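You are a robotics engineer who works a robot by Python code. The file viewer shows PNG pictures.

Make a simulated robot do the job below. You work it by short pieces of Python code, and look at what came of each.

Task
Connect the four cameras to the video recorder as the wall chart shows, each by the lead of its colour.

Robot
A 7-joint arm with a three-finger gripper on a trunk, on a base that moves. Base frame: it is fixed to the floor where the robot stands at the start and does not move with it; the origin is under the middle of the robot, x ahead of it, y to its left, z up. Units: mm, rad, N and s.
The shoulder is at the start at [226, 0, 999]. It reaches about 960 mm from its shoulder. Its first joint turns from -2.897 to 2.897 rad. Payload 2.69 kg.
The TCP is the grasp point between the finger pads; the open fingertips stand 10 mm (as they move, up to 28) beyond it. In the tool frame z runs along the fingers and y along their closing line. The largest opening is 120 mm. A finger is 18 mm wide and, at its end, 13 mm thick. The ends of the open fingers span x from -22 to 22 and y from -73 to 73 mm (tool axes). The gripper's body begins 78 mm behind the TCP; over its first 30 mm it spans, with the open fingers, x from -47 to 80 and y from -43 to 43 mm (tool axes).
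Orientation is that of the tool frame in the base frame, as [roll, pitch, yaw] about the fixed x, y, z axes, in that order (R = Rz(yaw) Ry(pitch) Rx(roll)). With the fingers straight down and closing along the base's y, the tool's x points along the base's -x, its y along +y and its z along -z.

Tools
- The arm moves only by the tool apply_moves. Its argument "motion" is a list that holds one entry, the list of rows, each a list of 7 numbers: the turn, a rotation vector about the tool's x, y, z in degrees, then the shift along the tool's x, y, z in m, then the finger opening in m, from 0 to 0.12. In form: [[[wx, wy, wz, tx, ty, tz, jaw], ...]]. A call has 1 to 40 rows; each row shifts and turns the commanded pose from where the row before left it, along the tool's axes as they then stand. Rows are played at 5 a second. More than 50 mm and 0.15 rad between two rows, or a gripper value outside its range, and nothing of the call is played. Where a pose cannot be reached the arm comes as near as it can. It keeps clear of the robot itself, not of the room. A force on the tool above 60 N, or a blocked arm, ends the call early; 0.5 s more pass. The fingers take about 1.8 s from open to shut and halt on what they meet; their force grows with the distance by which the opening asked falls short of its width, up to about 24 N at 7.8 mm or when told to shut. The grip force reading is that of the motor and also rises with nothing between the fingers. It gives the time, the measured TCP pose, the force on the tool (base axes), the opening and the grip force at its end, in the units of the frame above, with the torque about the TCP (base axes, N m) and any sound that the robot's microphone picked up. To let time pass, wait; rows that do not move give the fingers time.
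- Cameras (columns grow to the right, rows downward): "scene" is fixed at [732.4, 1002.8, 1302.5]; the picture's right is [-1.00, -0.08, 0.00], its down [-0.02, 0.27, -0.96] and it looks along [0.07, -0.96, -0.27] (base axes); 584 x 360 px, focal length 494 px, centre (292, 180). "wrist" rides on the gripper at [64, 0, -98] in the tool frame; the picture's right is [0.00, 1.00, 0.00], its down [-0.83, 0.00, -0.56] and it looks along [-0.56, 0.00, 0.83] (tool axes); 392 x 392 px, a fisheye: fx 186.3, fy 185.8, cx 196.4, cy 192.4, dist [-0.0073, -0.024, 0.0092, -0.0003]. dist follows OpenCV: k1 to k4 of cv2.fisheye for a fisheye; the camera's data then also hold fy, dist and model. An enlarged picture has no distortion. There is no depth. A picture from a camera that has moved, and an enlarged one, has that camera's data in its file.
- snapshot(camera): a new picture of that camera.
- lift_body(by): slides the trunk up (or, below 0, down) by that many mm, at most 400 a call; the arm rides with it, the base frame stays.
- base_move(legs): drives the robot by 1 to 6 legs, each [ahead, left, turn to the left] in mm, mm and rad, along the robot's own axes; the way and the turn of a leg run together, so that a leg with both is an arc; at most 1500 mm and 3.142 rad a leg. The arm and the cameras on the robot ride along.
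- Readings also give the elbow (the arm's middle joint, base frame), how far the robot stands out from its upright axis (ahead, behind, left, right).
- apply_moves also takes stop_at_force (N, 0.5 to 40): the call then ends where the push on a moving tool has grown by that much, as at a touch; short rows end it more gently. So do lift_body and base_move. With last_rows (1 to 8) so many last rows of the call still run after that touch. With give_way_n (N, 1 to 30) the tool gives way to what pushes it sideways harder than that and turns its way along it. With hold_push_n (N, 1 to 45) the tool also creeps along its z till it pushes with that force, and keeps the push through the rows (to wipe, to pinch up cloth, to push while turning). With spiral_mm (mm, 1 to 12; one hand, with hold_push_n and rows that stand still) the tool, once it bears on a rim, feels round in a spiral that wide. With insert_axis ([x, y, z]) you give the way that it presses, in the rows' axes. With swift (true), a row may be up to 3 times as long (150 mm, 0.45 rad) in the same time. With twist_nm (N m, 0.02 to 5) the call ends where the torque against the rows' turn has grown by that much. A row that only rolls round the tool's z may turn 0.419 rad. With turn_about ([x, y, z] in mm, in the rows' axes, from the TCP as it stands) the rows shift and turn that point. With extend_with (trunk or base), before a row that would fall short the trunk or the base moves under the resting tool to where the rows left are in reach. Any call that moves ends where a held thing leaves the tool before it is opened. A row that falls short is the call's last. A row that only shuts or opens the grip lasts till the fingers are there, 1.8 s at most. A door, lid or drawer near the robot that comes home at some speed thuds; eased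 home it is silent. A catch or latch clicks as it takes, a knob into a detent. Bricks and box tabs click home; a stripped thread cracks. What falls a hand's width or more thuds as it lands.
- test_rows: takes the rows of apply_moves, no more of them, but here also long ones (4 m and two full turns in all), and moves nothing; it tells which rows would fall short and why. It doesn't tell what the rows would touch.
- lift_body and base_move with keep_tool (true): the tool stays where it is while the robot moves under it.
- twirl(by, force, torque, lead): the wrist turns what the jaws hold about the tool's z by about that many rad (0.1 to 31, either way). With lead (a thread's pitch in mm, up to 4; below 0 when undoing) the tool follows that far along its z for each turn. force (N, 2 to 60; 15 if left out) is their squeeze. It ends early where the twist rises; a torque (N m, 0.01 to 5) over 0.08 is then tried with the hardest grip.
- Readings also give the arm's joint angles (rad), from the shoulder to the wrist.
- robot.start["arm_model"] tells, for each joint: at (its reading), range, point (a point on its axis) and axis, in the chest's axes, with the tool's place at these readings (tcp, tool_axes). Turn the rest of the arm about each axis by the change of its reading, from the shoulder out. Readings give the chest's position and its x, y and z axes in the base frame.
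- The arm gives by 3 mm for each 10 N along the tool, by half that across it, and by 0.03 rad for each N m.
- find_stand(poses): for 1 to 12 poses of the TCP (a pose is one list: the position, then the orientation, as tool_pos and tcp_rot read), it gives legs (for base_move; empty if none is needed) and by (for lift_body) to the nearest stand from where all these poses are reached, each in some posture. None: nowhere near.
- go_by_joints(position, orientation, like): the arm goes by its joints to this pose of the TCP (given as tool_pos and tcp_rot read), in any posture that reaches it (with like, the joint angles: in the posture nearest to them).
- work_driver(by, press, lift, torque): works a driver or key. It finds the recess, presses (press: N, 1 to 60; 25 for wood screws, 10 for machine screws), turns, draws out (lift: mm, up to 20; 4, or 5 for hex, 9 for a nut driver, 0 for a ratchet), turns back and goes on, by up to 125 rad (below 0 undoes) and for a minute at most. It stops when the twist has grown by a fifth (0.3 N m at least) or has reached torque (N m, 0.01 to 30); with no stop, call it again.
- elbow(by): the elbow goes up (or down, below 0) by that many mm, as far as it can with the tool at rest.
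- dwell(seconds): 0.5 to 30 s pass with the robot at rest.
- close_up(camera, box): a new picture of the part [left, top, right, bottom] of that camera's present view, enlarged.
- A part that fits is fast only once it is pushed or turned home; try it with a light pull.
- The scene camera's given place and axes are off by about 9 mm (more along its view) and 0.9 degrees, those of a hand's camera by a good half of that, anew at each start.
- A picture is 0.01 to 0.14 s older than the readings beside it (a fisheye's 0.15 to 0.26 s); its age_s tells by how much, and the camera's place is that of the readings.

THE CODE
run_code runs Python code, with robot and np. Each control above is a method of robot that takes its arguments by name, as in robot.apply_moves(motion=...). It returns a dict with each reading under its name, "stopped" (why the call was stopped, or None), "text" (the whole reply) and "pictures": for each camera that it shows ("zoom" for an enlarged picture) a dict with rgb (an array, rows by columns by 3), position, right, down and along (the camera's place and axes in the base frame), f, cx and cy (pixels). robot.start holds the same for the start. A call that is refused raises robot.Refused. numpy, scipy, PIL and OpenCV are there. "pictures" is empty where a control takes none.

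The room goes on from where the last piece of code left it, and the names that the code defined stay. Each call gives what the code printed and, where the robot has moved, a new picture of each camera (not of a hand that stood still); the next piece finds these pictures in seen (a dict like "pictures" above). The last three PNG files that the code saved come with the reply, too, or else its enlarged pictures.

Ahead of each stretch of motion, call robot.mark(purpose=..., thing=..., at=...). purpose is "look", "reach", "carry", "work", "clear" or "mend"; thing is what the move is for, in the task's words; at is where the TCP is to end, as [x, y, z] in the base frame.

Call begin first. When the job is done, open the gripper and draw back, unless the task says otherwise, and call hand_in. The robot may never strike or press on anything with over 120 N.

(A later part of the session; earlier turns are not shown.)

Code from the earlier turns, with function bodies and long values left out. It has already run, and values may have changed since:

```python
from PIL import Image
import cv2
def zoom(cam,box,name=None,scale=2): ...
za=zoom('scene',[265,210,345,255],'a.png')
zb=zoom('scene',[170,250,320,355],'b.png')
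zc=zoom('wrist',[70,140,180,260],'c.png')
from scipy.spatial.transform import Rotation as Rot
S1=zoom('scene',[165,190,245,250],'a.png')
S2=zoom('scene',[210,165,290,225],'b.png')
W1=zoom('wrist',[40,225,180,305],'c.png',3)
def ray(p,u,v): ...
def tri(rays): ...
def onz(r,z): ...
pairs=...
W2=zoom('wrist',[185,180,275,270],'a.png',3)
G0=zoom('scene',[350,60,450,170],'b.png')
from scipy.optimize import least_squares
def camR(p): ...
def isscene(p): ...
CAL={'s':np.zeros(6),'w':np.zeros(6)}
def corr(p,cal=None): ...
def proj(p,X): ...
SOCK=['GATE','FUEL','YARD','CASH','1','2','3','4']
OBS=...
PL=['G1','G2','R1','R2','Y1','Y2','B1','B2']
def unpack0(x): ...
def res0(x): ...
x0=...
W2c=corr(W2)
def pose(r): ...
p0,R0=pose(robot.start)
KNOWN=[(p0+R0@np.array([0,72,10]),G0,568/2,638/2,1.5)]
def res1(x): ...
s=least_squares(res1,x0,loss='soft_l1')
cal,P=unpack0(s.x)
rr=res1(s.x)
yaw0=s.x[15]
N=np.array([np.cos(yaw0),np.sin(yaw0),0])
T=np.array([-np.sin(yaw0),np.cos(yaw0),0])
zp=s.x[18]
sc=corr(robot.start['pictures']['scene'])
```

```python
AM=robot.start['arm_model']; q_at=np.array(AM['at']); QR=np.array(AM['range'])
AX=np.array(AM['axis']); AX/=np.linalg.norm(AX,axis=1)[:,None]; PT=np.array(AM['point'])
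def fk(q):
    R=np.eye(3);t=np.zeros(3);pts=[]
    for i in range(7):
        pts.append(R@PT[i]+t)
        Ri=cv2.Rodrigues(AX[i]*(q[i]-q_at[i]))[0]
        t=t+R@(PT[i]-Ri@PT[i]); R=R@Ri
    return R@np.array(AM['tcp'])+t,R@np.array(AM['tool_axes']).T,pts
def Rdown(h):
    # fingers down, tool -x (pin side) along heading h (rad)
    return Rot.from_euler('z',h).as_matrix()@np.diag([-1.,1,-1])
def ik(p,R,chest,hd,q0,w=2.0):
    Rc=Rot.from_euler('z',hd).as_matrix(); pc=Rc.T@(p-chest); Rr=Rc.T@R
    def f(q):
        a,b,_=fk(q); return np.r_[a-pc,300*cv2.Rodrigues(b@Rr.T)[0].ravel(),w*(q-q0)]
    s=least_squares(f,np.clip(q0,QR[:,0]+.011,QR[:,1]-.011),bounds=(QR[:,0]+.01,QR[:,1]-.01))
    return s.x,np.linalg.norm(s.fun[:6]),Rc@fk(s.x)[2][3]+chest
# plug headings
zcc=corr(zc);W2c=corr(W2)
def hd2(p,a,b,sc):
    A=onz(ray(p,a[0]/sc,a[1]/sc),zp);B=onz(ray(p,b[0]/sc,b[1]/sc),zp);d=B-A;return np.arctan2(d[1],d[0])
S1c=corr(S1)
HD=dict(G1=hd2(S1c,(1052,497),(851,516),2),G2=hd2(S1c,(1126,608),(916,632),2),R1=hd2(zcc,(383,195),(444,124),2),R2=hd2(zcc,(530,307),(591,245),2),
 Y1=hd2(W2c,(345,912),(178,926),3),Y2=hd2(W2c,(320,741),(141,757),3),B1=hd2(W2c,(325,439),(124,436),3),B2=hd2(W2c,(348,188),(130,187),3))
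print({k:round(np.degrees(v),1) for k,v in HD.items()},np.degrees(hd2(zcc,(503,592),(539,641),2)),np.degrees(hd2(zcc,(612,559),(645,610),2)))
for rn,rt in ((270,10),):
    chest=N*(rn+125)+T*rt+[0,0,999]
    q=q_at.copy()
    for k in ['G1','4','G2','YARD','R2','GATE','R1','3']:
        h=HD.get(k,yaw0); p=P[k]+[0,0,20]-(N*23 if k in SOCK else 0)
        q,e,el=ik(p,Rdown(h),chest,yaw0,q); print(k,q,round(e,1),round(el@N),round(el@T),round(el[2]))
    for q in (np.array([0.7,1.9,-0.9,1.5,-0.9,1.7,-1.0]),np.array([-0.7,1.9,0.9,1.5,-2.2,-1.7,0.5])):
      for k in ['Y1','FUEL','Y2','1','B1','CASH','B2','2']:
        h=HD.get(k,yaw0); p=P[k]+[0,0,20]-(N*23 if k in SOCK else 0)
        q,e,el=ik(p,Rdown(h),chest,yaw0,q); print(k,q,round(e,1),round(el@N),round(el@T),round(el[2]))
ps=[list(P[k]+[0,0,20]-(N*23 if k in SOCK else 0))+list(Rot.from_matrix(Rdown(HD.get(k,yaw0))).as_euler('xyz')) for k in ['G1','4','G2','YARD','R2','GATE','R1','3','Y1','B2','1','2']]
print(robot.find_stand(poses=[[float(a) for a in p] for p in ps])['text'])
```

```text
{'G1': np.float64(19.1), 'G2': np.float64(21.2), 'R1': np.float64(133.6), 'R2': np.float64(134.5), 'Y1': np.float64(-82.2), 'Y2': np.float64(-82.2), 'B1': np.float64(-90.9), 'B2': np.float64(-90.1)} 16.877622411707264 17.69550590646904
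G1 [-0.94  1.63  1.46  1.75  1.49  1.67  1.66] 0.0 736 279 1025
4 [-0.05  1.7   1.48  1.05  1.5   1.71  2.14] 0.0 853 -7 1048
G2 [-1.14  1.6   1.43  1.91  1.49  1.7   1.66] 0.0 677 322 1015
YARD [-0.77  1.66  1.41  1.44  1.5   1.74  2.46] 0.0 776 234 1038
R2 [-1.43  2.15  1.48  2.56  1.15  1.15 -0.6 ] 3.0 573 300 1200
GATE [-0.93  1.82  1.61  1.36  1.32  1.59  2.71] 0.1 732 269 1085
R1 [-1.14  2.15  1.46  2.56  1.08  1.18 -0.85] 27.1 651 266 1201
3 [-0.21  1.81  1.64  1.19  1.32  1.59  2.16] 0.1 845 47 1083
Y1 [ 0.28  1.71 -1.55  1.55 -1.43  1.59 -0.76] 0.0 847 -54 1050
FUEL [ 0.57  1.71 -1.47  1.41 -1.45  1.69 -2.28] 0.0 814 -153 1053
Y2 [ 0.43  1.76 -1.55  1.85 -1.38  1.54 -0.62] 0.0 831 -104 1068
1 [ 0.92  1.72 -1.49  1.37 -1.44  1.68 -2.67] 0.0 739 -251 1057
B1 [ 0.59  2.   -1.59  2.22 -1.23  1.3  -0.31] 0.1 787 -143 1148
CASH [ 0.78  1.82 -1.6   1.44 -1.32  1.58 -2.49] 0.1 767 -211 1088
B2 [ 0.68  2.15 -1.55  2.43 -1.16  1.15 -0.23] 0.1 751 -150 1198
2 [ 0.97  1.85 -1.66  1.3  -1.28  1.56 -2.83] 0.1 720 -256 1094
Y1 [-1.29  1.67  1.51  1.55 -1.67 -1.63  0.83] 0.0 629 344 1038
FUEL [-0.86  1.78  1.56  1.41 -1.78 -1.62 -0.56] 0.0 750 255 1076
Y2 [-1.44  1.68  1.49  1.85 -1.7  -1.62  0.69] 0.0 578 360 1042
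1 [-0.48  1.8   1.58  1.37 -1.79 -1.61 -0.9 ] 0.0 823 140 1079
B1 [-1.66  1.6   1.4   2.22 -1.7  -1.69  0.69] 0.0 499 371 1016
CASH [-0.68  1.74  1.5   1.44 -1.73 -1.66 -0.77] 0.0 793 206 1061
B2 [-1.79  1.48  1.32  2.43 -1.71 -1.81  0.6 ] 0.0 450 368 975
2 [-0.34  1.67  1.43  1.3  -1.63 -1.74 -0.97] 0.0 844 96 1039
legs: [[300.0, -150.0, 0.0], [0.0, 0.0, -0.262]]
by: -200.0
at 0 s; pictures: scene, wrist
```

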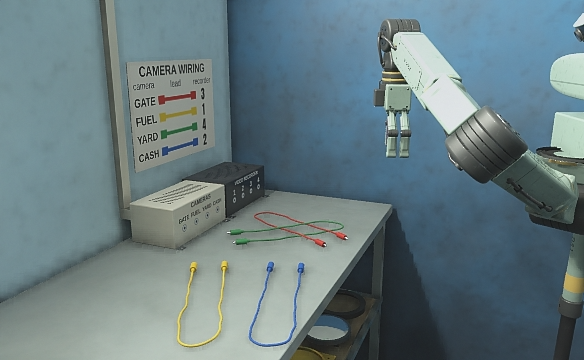

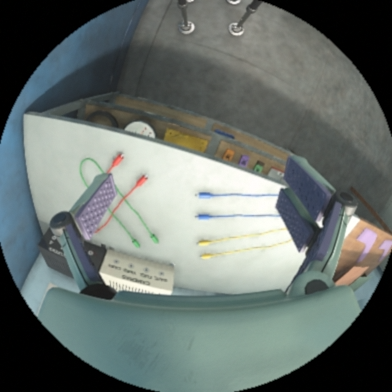

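```python
for a in (0.04,0.3,0.5,0.7,0.9,2.4,2.56):
    q=q_at.copy();q[3]=a;pts=fk(q)[2];print(a,np.linalg.norm(pts[5]-pts[1]))
robot.mark(purpose='reach',thing='green lead',at=[float(v) for v in N*801+T*-69+[0,0,1097]])
r=robot.base_move(legs=[[236,-20,float(yaw0)]]); print(r['text'])
LAST=r
```

```text
0.04 721.2009038828897
0.3 722.4012826737301
0.5 715.0223177740158
0.7 700.4990863642599
0.9 678.9766997805493
2.4 326.6898335861266
2.56 274.06666731098863
time_s: 2.0
tool_pos: [735.9, -319.5, 1096.3]
tcp_rot: [-3.141, 0.001, 2.822]
wrist_force: [0.7, -0.8, 0.3]
wrist_torque: [0.02, -0.01, -0.01]
gripper_width: 119.9
finger_force: 0.2
joint angles: [-0.81, 1.972, 0.911, 1.869, 0.932, 2.009, 1.796]
elbow: [734.9, 0.9, 1160.5]
trunk travel left (down, up): [-576.0, 37.0]
robot x, y, heading: [223.6, -54.4, -0.319]
stands out: [614.0, 306.0, 306.0, 306.0]
chest position: [345.7, -96.4, 997.6]
chest axes: [[0.9495, -0.3137, -0.0002], [0.3137, 0.9495, 0.0], [0.0002, -0.0001, 1.0]]
at 2 s; pictures: scene, wrist
```

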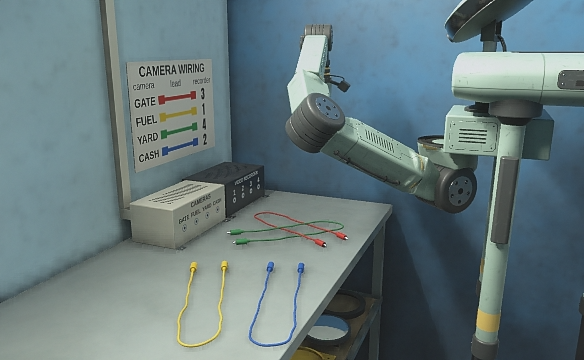

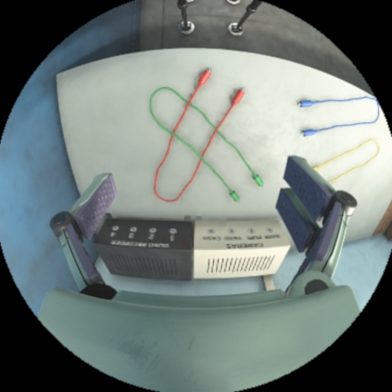

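```python
V1=seen['wrist']
def boxat(cam_pic,X,half):
    u,v=proj(corr(cam_pic),X)[0]
    if isscene(cam_pic): return [float(u-half*584/360),float(v-half),float(u+half*584/360),float(v+half)]
    return [float(u-half),float(v-half),float(u+half),float(v+half)]
W3=zoom('wrist',boxat(V1,(P['FUEL']+P['YARD'])/2,48),'a.png',3)
W4=zoom('wrist',boxat(V1,(P['2']+P['3'])/2,48),'b.png',3)
W5=zoom('wrist',boxat(V1,(P['G1']+P['G2'])/2,32),'c.png',3)
for p in (W3,W4,W5):
    print({k:(proj(corr(p),P[k])[0]*3).round() for k in P if (abs(proj(corr(p),P[k])[0]-196)<196).all()})
```

```text
{'GATE': array([831., 517.]), 'FUEL': array([616., 515.]), 'YARD': array([399., 513.]), 'CASH': array([183., 511.]), 'G1': array([429., 144.]), 'scrA': array([906., 379.]), 'scrB': array([ 61., 370.])}
{'1': array([995., 515.]), '2': array([784., 513.]), '3': array([574., 511.]), '4': array([362., 509.])}
{'G1': array([339., 724.]), 'G2': array([771., 452.]), 'scrA': array([1113., 1106.])}
at 2 s; pictures: a.png, b.png, c.png
```

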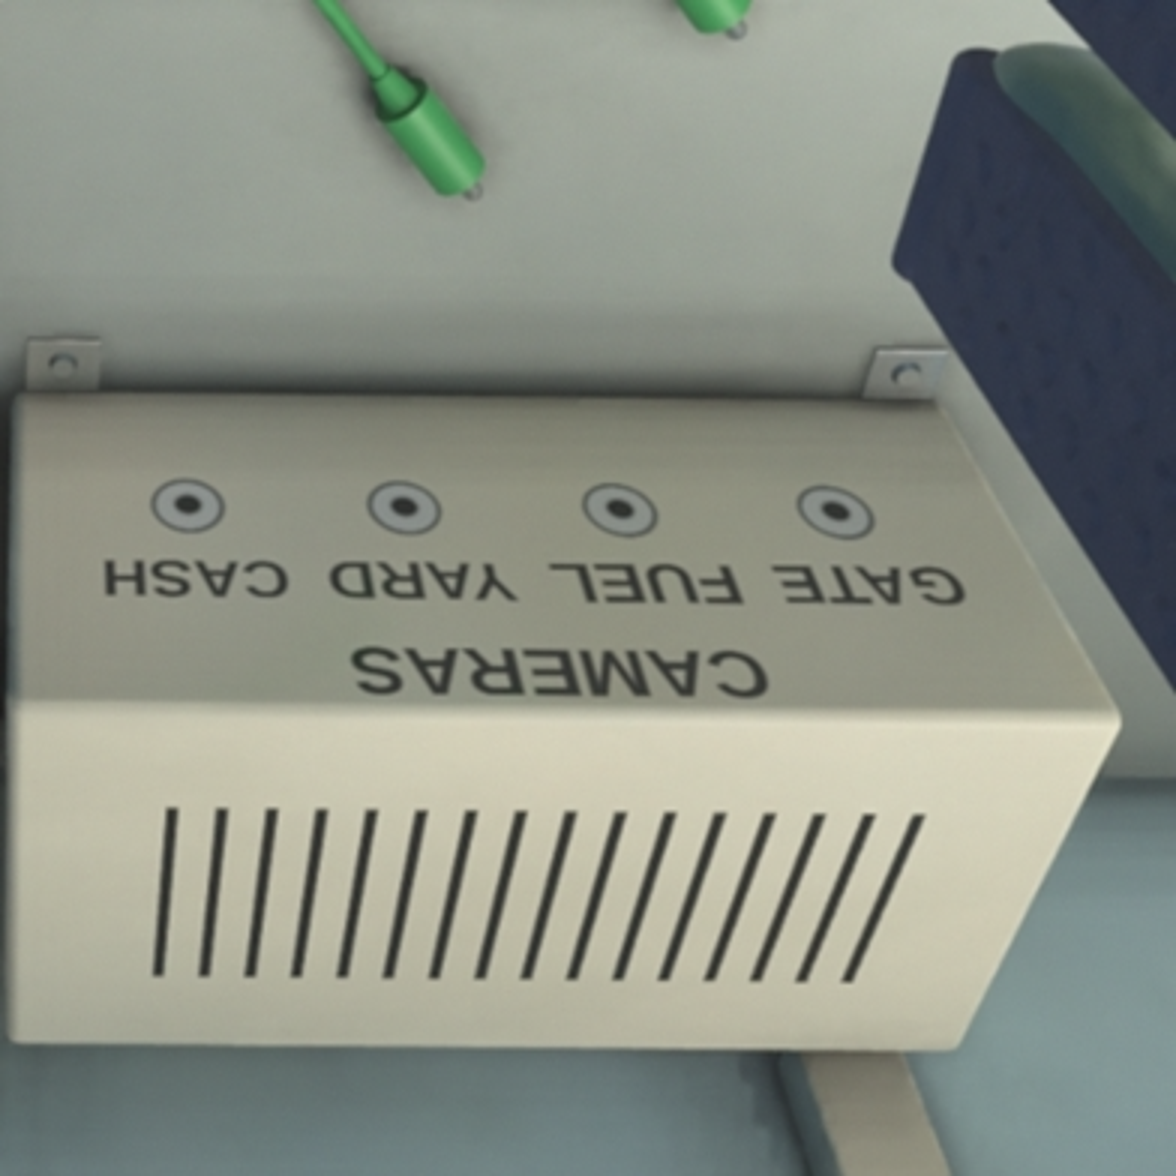

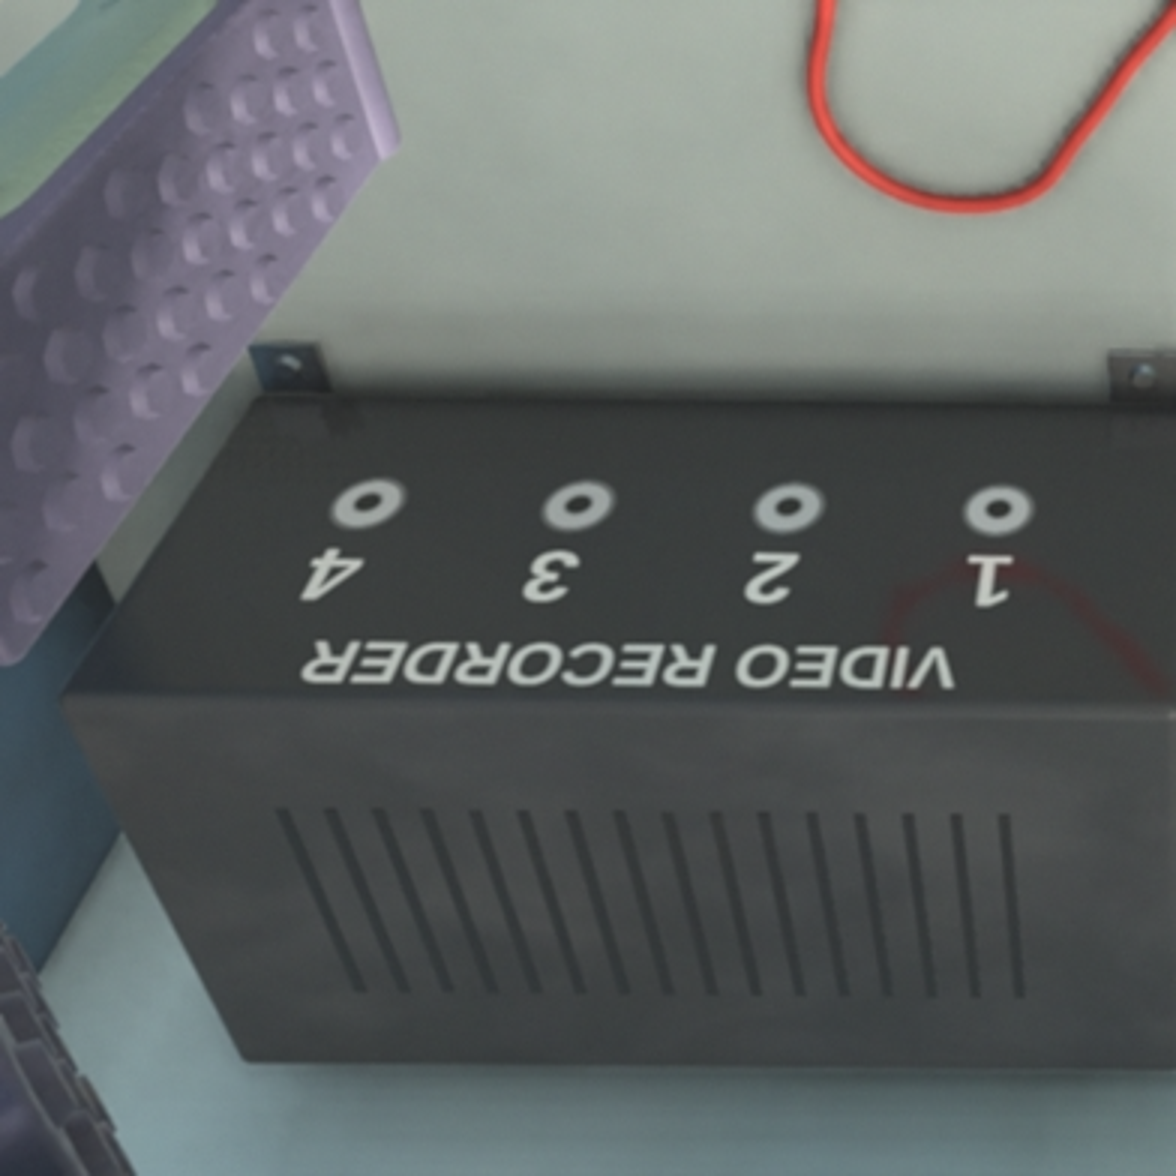

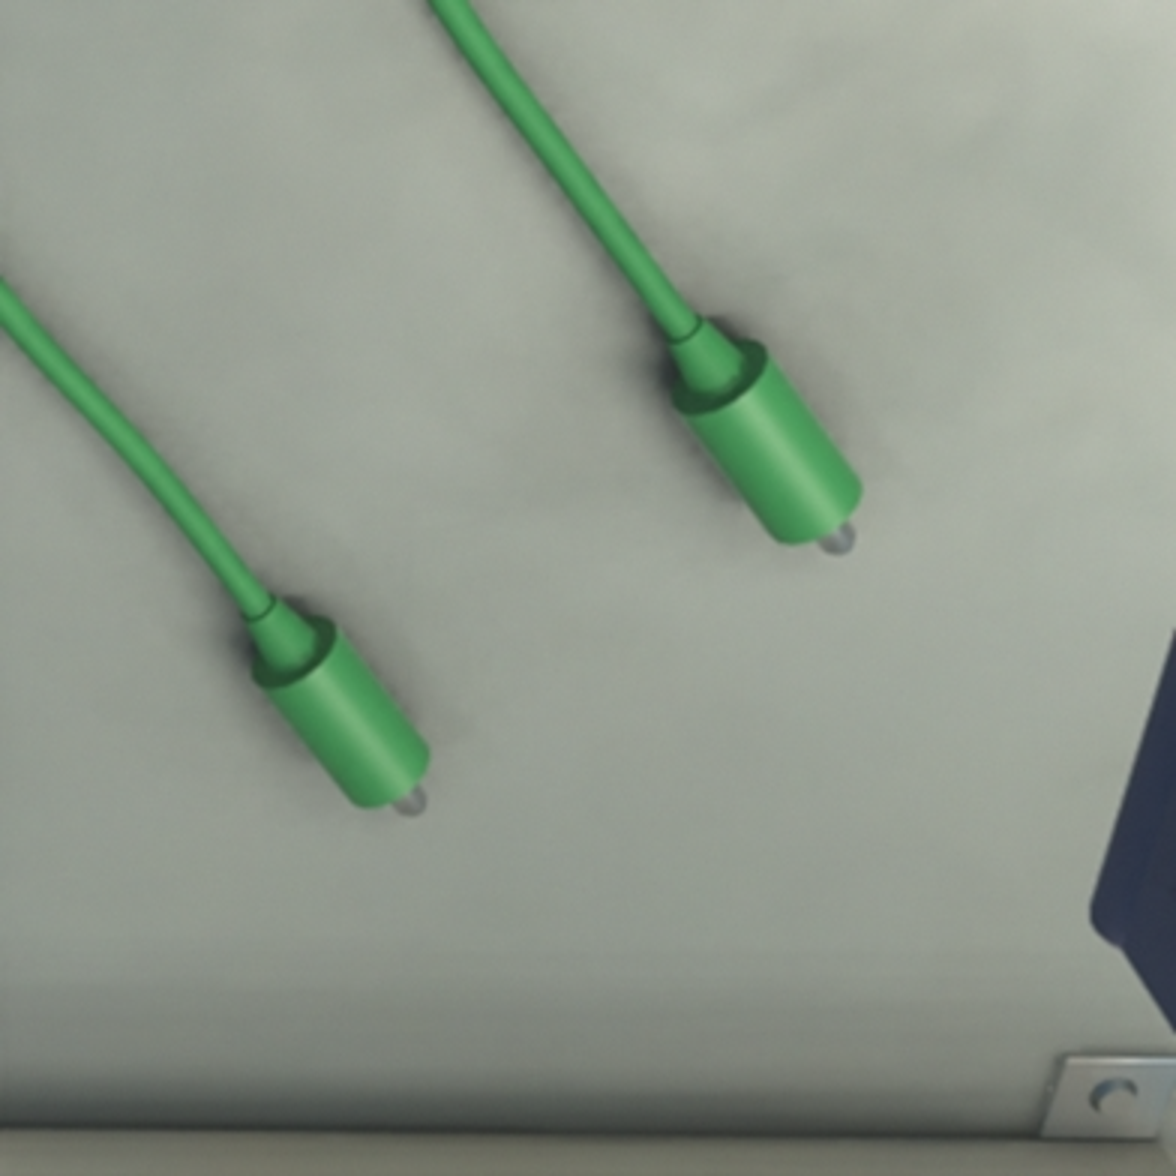

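```python
from scipy.ndimage import map_coordinates,gaussian_filter,label
def samp(img,uv): return map_coordinates(img,[uv[:,1],uv[:,0]],order=1,mode='nearest')
def findsock(p,X,rad=7):
    q=corr(p); g=p['rgb'].astype(float).mean(2)
    a=np.arange(-16,16.01,0.2); A,B=np.meshgrid(a,a)
    pts=X+A.reshape(-1,1)*T+B.reshape(-1,1)*np.array([0,0,1.])
    im=samp(g,proj(q,pts)).reshape(A.shape).astype(np.float32)
    b=np.arange(-6,6.01,0.2);r=np.hypot(*np.meshgrid(b,b))
    tm=np.clip((r-3.3)/0.8+.5,0,1).astype(np.float32); m=(r<=6).astype(np.float32)
    k=(tm-(tm*m).sum()/m.sum())*m
    c=cv2.filter2D(im,-1,k); c[np.hypot(A,B)>rad]=-1e9
    i,j=np.unravel_index(c.argmax(),c.shape)
    dx=0.5*(c[i,j-1]-c[i,j+1])/(c[i,j-1]-2*c[i,j]+c[i,j+1]);dy=0.5*(c[i-1,j]-c[i+1,j])/(c[i-1,j]-2*c[i,j]+c[i+1,j])
    w=im[i-30:i+31,j-30:j+31]; w=(w-(w*m).sum()/m.sum())*m
    sc=(w*k).sum()/np.sqrt((w*w).sum()*(k*k).sum())
    off=np.array([A[i,j]+0.2*dx,B[i,j]+0.2*dy])
    return proj(q,X+off[0]*T+[0,0,off[1]])[0],float(sc),off
SOBS=[]
def addsock(p,view,names=SOCK,thr=0.88):
    for k in names:
        u=proj(corr(p),P[k])[0];h,w=p['rgb'].shape[:2]
        if 8<u[0]<w-8 and 8<u[1]<h-8:
            uv,sc,off=findsock(p,P[k]); print(view,k,round(sc,2),off,end=' | ')
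            if sc>thr: SOBS.append((k,{a:b for a,b in p.items() if a!='rgb'},uv,view))
    print()
addsock(S1,'s',SOCK[:6]);addsock(S2,'s',SOCK[2:]);addsock(W1,0,['GATE','FUEL','YARD','CASH','1','4'],0.8);addsock(zc,0,['YARD','CASH','1']);addsock(W3,1);addsock(W4,1)
LB,RB=30.0,8.0
def pax(x): return np.array([np.cos(x[3])*np.cos(x[4]),np.sin(x[3])*np.cos(x[4]),np.sin(x[4])])
def circ(x,s,r,n=48):
    a=pax(x);e1=np.cross([0,0,1.],a);e1/=np.linalg.norm(e1);e2=np.cross(a,e1);t=np.linspace(0,2*np.pi,n,endpoint=False)[:,None]
    return x[:3]+a*s+r*(np.cos(t)*e1+np.sin(t)*e2)
from scipy.spatial import ConvexHull
def hull(q,pts):
    u=proj(q,pts);return ConvexHull(u)
def sd(h,u): return (u@h.equations[:,:2].T+h.equations[:,2]).max(1)
def bodyh(q,x,L=None,r=None):
    L=L or LB;r=r or RB
    return hull(q,np.r_[circ(x,-L/2,r),circ(x,L/2,r)])
def cscore(rgb,col):
    f=rgb.astype(float);R,G,B=f[...,0],f[...,1],f[...,2]
    return {'G':G-(R+B)/2,'R':R-(G+B)/2,'Y':(R+G)/2-B,'B':B-(R+G)/2}[col]
def edges(p,q,x,col,srch=3.0):
    h=bodyh(q,x);v=h.points[h.vertices];v=np.r_[v,v[:1]]
    d=np.r_[0,np.cumsum(np.linalg.norm(np.diff(v,axis=0),axis=1))];s=np.linspace(0,d[-1],80,endpoint=False)
    u=np.c_[np.interp(s,d,v[:,0]),np.interp(s,d,v[:,1])]
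    n=h.equations[(u@h.equations[:,:2].T+h.equations[:,2]).argmax(1),:2]
    ppm=q['f']/((x[:3]-q['position'])@q['along'])
    hb=hull(q,np.r_[circ(x,-LB/2,5.5),circ(x,-LB/2-25,4.5)]);hp=hull(q,np.r_[circ(x,LB/2,3.6),circ(x,LB/2+10,3.6)])
    ok=(sd(hb,u)>0)
    if (q['position']-x[:3])@pax(x)>LB/2: ok&=sd(hp,u)>0
    f=p['rgb'].astype(float); sc=gaussian_filter(cscore(p['rgb'],col)/(f.mean(2)+40),0.6)
    out=[];t=np.linspace(-srch-0.7,srch+0.7,61)*ppm
    H,W=sc.shape
    for ui,ni in zip(u[ok],n[ok]):
        if not(3<ui[0]<W-3 and 3<ui[1]<H-3): continue
        pr=samp(sc,ui+t[:,None]*ni); hi=pr[:30].max(); lo=pr[30:].min()
        if hi-lo<0.12 or hi<0.2: continue
        g=-np.gradient(pr); i=g.argmax()
        if i<3 or i>57: continue
        w=np.clip(g-0.4*g[i],0,None)*(abs(t-t[i])<max(3,0.8*ppm))
        out.append(ui+ni*(w*t).sum()/w.sum())
    return np.array(out).reshape(-1,2),ppm
def fitplug(pics,x,col,free=(0,1,3),size=False,its=(4,2,1.2),prior=None):
    x=np.array(x,float);free=list(free);qs=[corr(p) for p in pics];sz=[LB,RB];xi=x.copy()
    for srch in its:
        E=[edges(p,q,x,col,srch) for p,q in zip(pics,qs)]
        def f(y):
            xx=x.copy();xx[free]=y[:len(free)];L,r=(y[-2:] if size else (LB,RB))
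            rs=[sd(bodyh(q,xx,L,r),e)/ppm for q,(e,ppm) in zip(qs,E) if len(e)]
            if prior is not None: rs.append(((xx-xi)/prior)[free]*0.3)
            return np.concatenate(rs)
        s=least_squares(f,np.r_[x[free],sz] if size else x[free],loss='cauchy',f_scale=0.25*srch,x_scale=np.r_[np.array([1,1,1,.05,.05])[free],[1,1] if size else []])
        x[free]=s.x[:len(free)]
        if size: sz=s.x[-2:]
    return x,dict(n=[len(e) for e,_ in E],med=round(float(np.median(abs(s.fun))),2),sz=sz,deg=np.degrees(x[3:]))
def draw(p,xs,name,scale=2,pts=()):
    q=corr(p);im=cv2.resize(p['rgb'],None,fx=scale,fy=scale,interpolation=cv2.INTER_CUBIC)
    f=lambda u:((u+.5)*scale-.5).round().astype(np.int32)
    for x in xs:
        for h in (bodyh(q,x),hull(q,np.r_[circ(x,LB/2,2.7),circ(x,LB/2+8,2.7),circ(x,LB/2+10,1)])):
            cv2.polylines(im,[f(h.points[h.vertices])],True,(255,0,255),1,cv2.LINE_AA)
    for X in pts: cv2.drawMarker(im,tuple(int(a) for a in f(proj(q,X))[0]),(0,255,255),cv2.MARKER_CROSS,12,1)
    Image.fromarray(im).save(name)
PX={k:np.r_[P[k],HD[k],0] for k in PL}
for k in ('G1','G2'):
    PX[k],i=fitplug([S1,W5],PX[k],'G',free=(0,1,2,3,4),size=True);print(k,PX[k],i)
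for k in ('B1','B2','Y1','Y2'):
    PX[k],i=fitplug([zb,W2],PX[k],k[0],free=(0,1,2,3,4),size=True);print(k,PX[k],i)
draw(S1,[PX['G1'],PX['G2']],'a.png');draw(W5,[PX['G1'],PX['G2']],'b.png')
```

```text
s GATE 0.99 [-0.05  0.03] | s FUEL 0.98 [0.08 0.03] | s YARD 0.98 [0.19 0.05] | s CASH 0.98 [0.31 0.09] | s 1 0.98 [-0.03  0.16] | s 2 0.98 [0.06 0.17] | 
s YARD 0.98 [0.19 0.06] | s CASH 0.98 [0.31 0.09] | s 1 0.98 [-0.02  0.16] | s 2 0.98 [0.06 0.17] | s 3 0.98 [0.26 0.22] | s 4 0.98 [0.36 0.23] | 
0 GATE 0.92 [-0.65 -0.19] | 0 FUEL 0.92 [-0.54 -0.24] | 0 YARD 0.93 [-0.4  -0.34] | 0 CASH 0.93 [-0.4  -0.39] | 0 1 0.93 [-0.91 -0.55] | 0 4 0.92 [-0.69 -0.8 ] | 
0 YARD 0.95 [-0.26 -0.04] | 0 CASH 0.95 [-0.2  -0.14] | 0 1 0.95 [-0.69 -0.31] | 
1 GATE 0.96 [ 1.77 -2.66] | 1 FUEL 0.96 [ 1.53 -2.71] | 1 YARD 0.97 [ 1.31 -2.77] | 1 CASH 0.96 [ 1.1  -2.84] | 
1 1 0.97 [ 0.34 -2.84] | 1 2 0.96 [ 0.17 -2.92] | 1 3 0.96 [ 0.04 -2.96] | 1 4 0.96 [-0.09 -3.01] | 
G1 [ 961.21 -287.01  808.24    0.33   -0.  ] {'n': [54, 70], 'med': 0.07, 'sz': array([28.19,  7.18]), 'deg': array([19.07, -0.1 ])}
G2 [ 933.46 -219.    808.1     0.38    0.  ] {'n': [51, 70], 'med': 0.09, 'sz': array([28.12,  7.21]), 'deg': array([21.73,  0.04])}
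B1 [841.82 -69.55 806.61  -1.58   0.  ] {'n': [67, 59], 'med': 0.2, 'sz': array([28.39,  7.46]), 'deg': array([-90.64,   0.07])}
B2 [769.64 -70.05 805.49  -1.58  -0.02] {'n': [65, 57], 'med': 0.07, 'sz': array([32.82,  7.37]), 'deg': array([-90.29,  -1.11])}
Y1 [1022.2   -54.18  807.53   -1.39   -0.02] {'n': [67, 66], 'med': 0.11, 'sz': array([28.58,  7.47]), 'deg': array([-79.74,  -1.38])}
Y2 [950.85 -65.45 807.21  -1.4   -0.01] {'n': [66, 68], 'med': 0.12, 'sz': array([28.44,  7.45]), 'deg': array([-80.35,  -0.76])}
at 2 s; pictures: a.png, b.png
```

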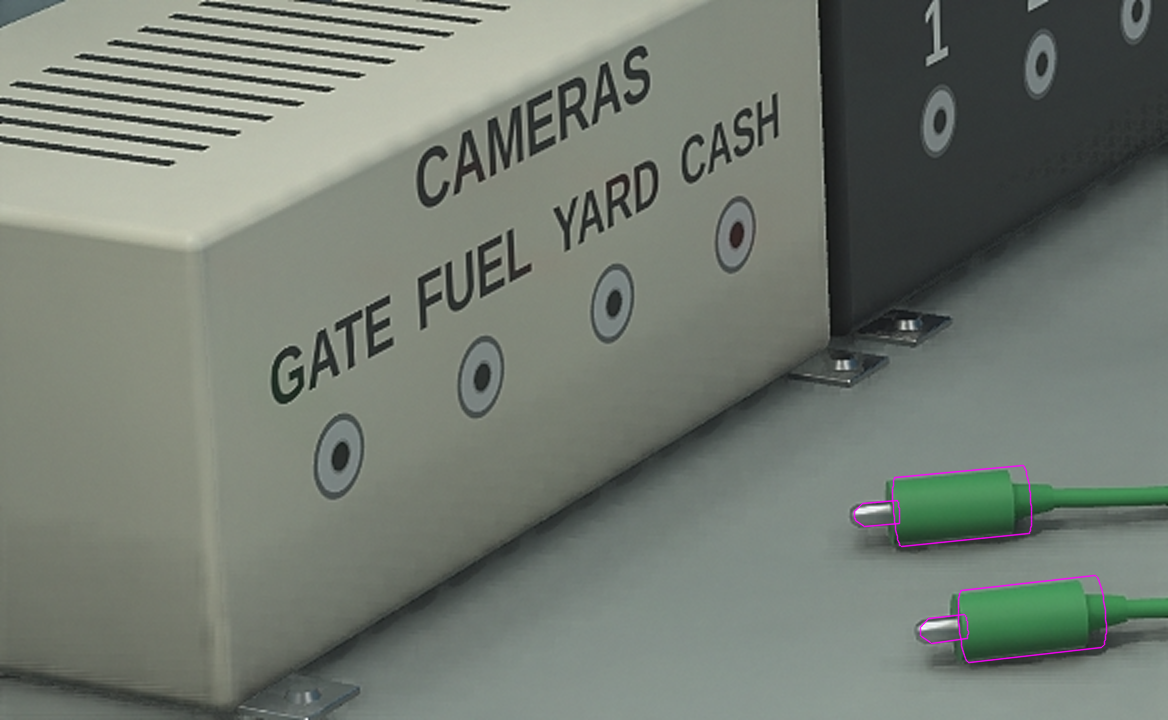

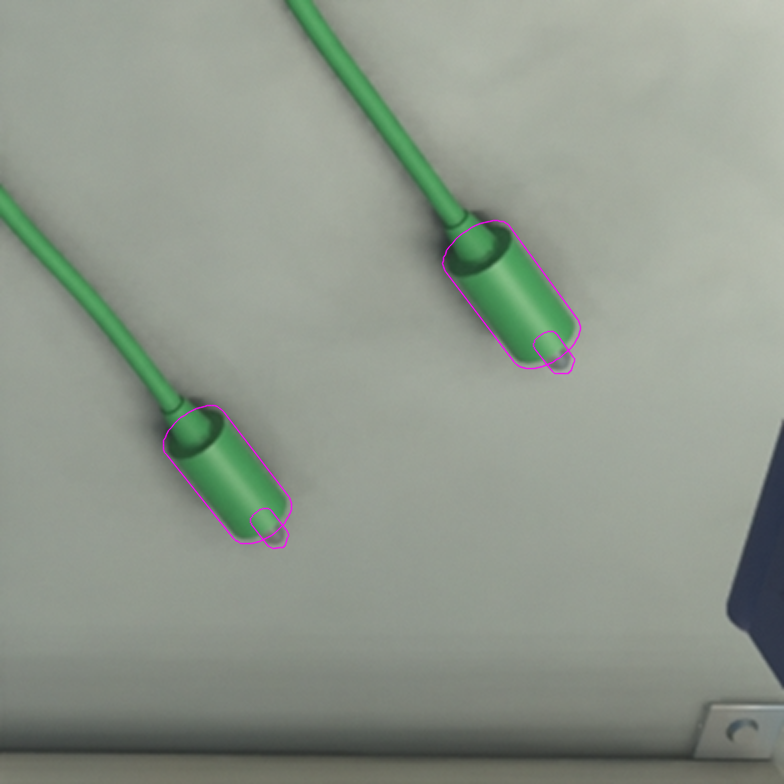

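```python
from scipy.interpolate import PchipInterpolator,BSpline
LB,RB=28.0,7.25
ST={'jaw':0.12}
def heading(R): return np.arctan2(-R[1,0],-R[0,0])
def torows(poses,jaws,start=None):
    p,R=start or pose(LAST);rows=[]
    for (p2,R2),j in zip(poses,jaws):
        rows.append([float(a) for a in np.r_[np.degrees(Rot.from_matrix(R.T@R2).as_rotvec()),R.T@(p2-p)/1000,j]]);p,R=p2,R2
    return rows
def play(rows,quiet=False,**kw):
    global LAST
    LAST=r=robot.apply_moves(motion=[rows],**kw);ST['jaw']=rows[-1][6]
    p,R=pose(r);F=np.array(r['wrist_force'])
    print('t',r['time_s'],'pos',p,'nt',round(p@N,1),round(p@T,1),'hd',round(np.degrees(heading(R)),2),'z-ax',(R[:2,2]*57.3),'F(n,t,z)',np.array([F@N,F@T,F[2]]),'w',r['gripper_width'],r['finger_force'],'stop',r['stopped'])
    if not quiet: print('   q',r['joint angles'],'elbow',r['elbow'],'chest z',r['chest position'][2])
    for l in r['text'].split('\n'):
        if l.split(':')[0] not in robot.start: print('   >',l)
    return r
def plan(ctrl,h,jaw=None,Rend=None,vmax=44,turn=(0,1),jspan=(0,.7),dh=None,start=None):
    p,R=start or pose(LAST);h0=heading(R)
    if dh is None: dh=(h-h0+np.pi)%(2*np.pi)-np.pi
    C=np.array([p]+[np.array(c,float) for c in ctrl]);k=min(2,len(C)-1)
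    sp=BSpline(np.r_[[0]*k,np.linspace(0,1,len(C)-k+1),[1]*k],C,k)
    u=np.linspace(0,1,600);X=sp(u);ds=np.linalg.norm(np.diff(X,axis=0),axis=1);s=np.r_[0,np.cumsum(ds)]/max(ds.sum(),1e-9)
    w=np.clip((s-turn[0])/(turn[1]-turn[0]),0,1);w=0.5*w+0.5*w*w*(3-2*w)
    e0=Rot.from_matrix(Rdown(h0).T@R).as_rotvec();e1=np.zeros(3) if Rend is None else Rot.from_matrix(Rdown(h0+dh).T@Rend).as_rotvec()
    ang=np.hypot(dh,np.linalg.norm(e1-e0))
    c=np.r_[0,np.cumsum(np.maximum(ds/vmax,ang*np.diff(w)/0.14))]
    n=max(2,int(np.ceil(c[-1])))
    while True:
        i=np.arange(n);v=np.minimum(1,np.minimum(i+.6,n-i-.4)/2.2)
        if v.sum()>=c[-1]:break
        n+=1
    cc=np.cumsum(v)/v.sum()*c[-1];uu=np.interp(cc,c,u);ww=np.interp(uu,u,w);ss=np.interp(uu,u,s)
    poses=[(sp(a),Rdown(h0+dh*b)@Rot.from_rotvec(e0*(1-b)+e1*b).as_matrix()) for a,b in zip(uu,ww)]
    j0=ST['jaw'];j1=j0 if jaw is None else jaw
    jaws=[j1 if a>=jspan[0] else j0 for a in ss]
    return torows(poses,jaws,(p,R))
for k in ('G1','G2'):
    x=PX[k].copy();x[:3]+=pax(x)*2
    PX[k],i=fitplug([S1,W5],x,'G',free=(0,1,2,3),its=(2,1.2,1));print(k,PX[k],i)
x=PX['G1'];a=pax(x);g=x[:3]-a*8.5+[0,0,21]
tgt=g+[0,0,42]
rows=plan([tgt+[0,0,90],tgt],x[3],jaw=0.034)
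print(len(rows),robot.test_rows(motion=[rows])['text'])
robot.mark(purpose='reach',thing='green lead',at=[float(v) for v in g])
r=play(rows);print(tgt,np.degrees(x[3]))
```

```text
G1 [ 961.17 -287.02  808.25    0.33   -0.  ] {'n': [50, 69], 'med': 0.08, 'sz': [28.0, 7.25], 'deg': array([18.98, -0.1 ])}
G2 [ 933.43 -219.    808.11    0.38    0.  ] {'n': [51, 69], 'med': 0.08, 'sz': [28.0, 7.25], 'deg': array([21.71,  0.04])}
10 every row is in reach
t 4.4 pos [ 950.4 -288.3  870.6] nt 992.5 35.1 hd 19.0 z-ax [0.1  0.07] F(n,t,z) [-0.95 -0.01  0.6 ] w 34.4 0.1 stop None
   q [-0.841, 1.737, 1.454, 1.627, 1.398, 1.677, 1.686] elbow [766.8, 18.5, 1063.5] chest z 999.4
   > joints allow a turn about the tool's z of: [1.222, -4.712]
[ 953.13 -289.79  871.27] 18.975011442176086
at 4 s; pictures: scene, wrist
```

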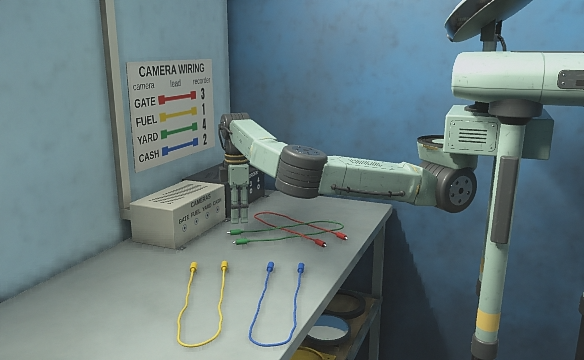

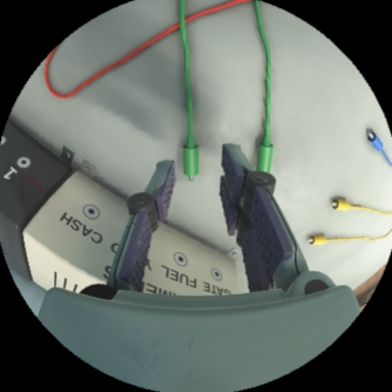

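```python
V2=seen['wrist'];SC=seen['scene']
p2,R2=pose(LAST)
def clipbox(b,cam):
    W,H=(584,360) if cam=='scene' else (392,392)
    return [max(0,b[0]),max(0,b[1]),min(W,b[2]),min(H,b[3])]
def zat(cam,X,half,name=None,scale=2):
    pic=SC if cam=='scene' else LAST['pictures']['wrist'] if 'wrist' in LAST['pictures'] else robot.snapshot(camera='wrist')['pictures']['wrist']
    return zoom(cam,clipbox(boxat(pic,X,half),cam),name,scale)
for k in ['GATE','FUEL','CASH','1']:
    addsock(zat('wrist',P[k],24),2,[k])
S3=zat('scene',p2+[0,0,-32],30,'a.png')
W6=zoom('wrist',[135,120,255,240],'b.png',3)
W7=zat('wrist',P['G1'],32);W8=zat('wrist',P['G2'],32);W9=zat('wrist',P['Y1'],24);W10=zat('wrist',P['Y2'],24);W11=zat('wrist',P['B1'],20)
for k,w in (('G1',W7),('G2',W8),('Y1',W9),('Y2',W10),('B1',W11)):
    x=PX[k].copy();x[2]=808.2;x[4]=0
    print(k,PX[k],*fitplug([w],x,k[0]))
```

```text
2 GATE 0.97 [-0.25 -4.19] | 
2 FUEL 0.97 [-1.82 -4.38] | 
2 CASH 0.97 [-4.16 -4.72] | 
2 1 0.85 [-5.3 -4.3] | 
G1 [ 961.17 -287.02  808.25    0.33   -0.  ] [ 958.47 -291.71  808.2     0.34    0.  ] {'n': [69], 'med': 0.1, 'sz': [28.0, 7.25], 'deg': array([19.46,  0.  ])}
G2 [ 933.43 -219.    808.11    0.38    0.  ] [ 930.87 -224.61  808.2     0.38    0.  ] {'n': [63], 'med': 0.03, 'sz': [28.0, 7.25], 'deg': array([21.97,  0.  ])}
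Y1 [1022.2   -54.18  807.53   -1.39   -0.02] [1015.56  -58.27  808.2    -1.43    0.  ] {'n': [7], 'med': 0.07, 'sz': [28.0, 7.25], 'deg': array([-81.7,   0. ])}
Y2 [950.85 -65.45 807.21  -1.4   -0.01] [951.62 -72.26 808.2   -0.72   0.  ] {'n': [19], 'med': 0.73, 'sz': [28.0, 7.25], 'deg': array([-41.23,   0.  ])}
B1 [841.82 -69.55 806.61  -1.58   0.  ] [841.64 -60.72 808.2   -1.67   0.  ] {'n': [7], 'med': 0.11, 'sz': [28.0, 7.25], 'deg': array([-95.42,   0.  ])}
at 4 s; pictures: a.png, b.png
```

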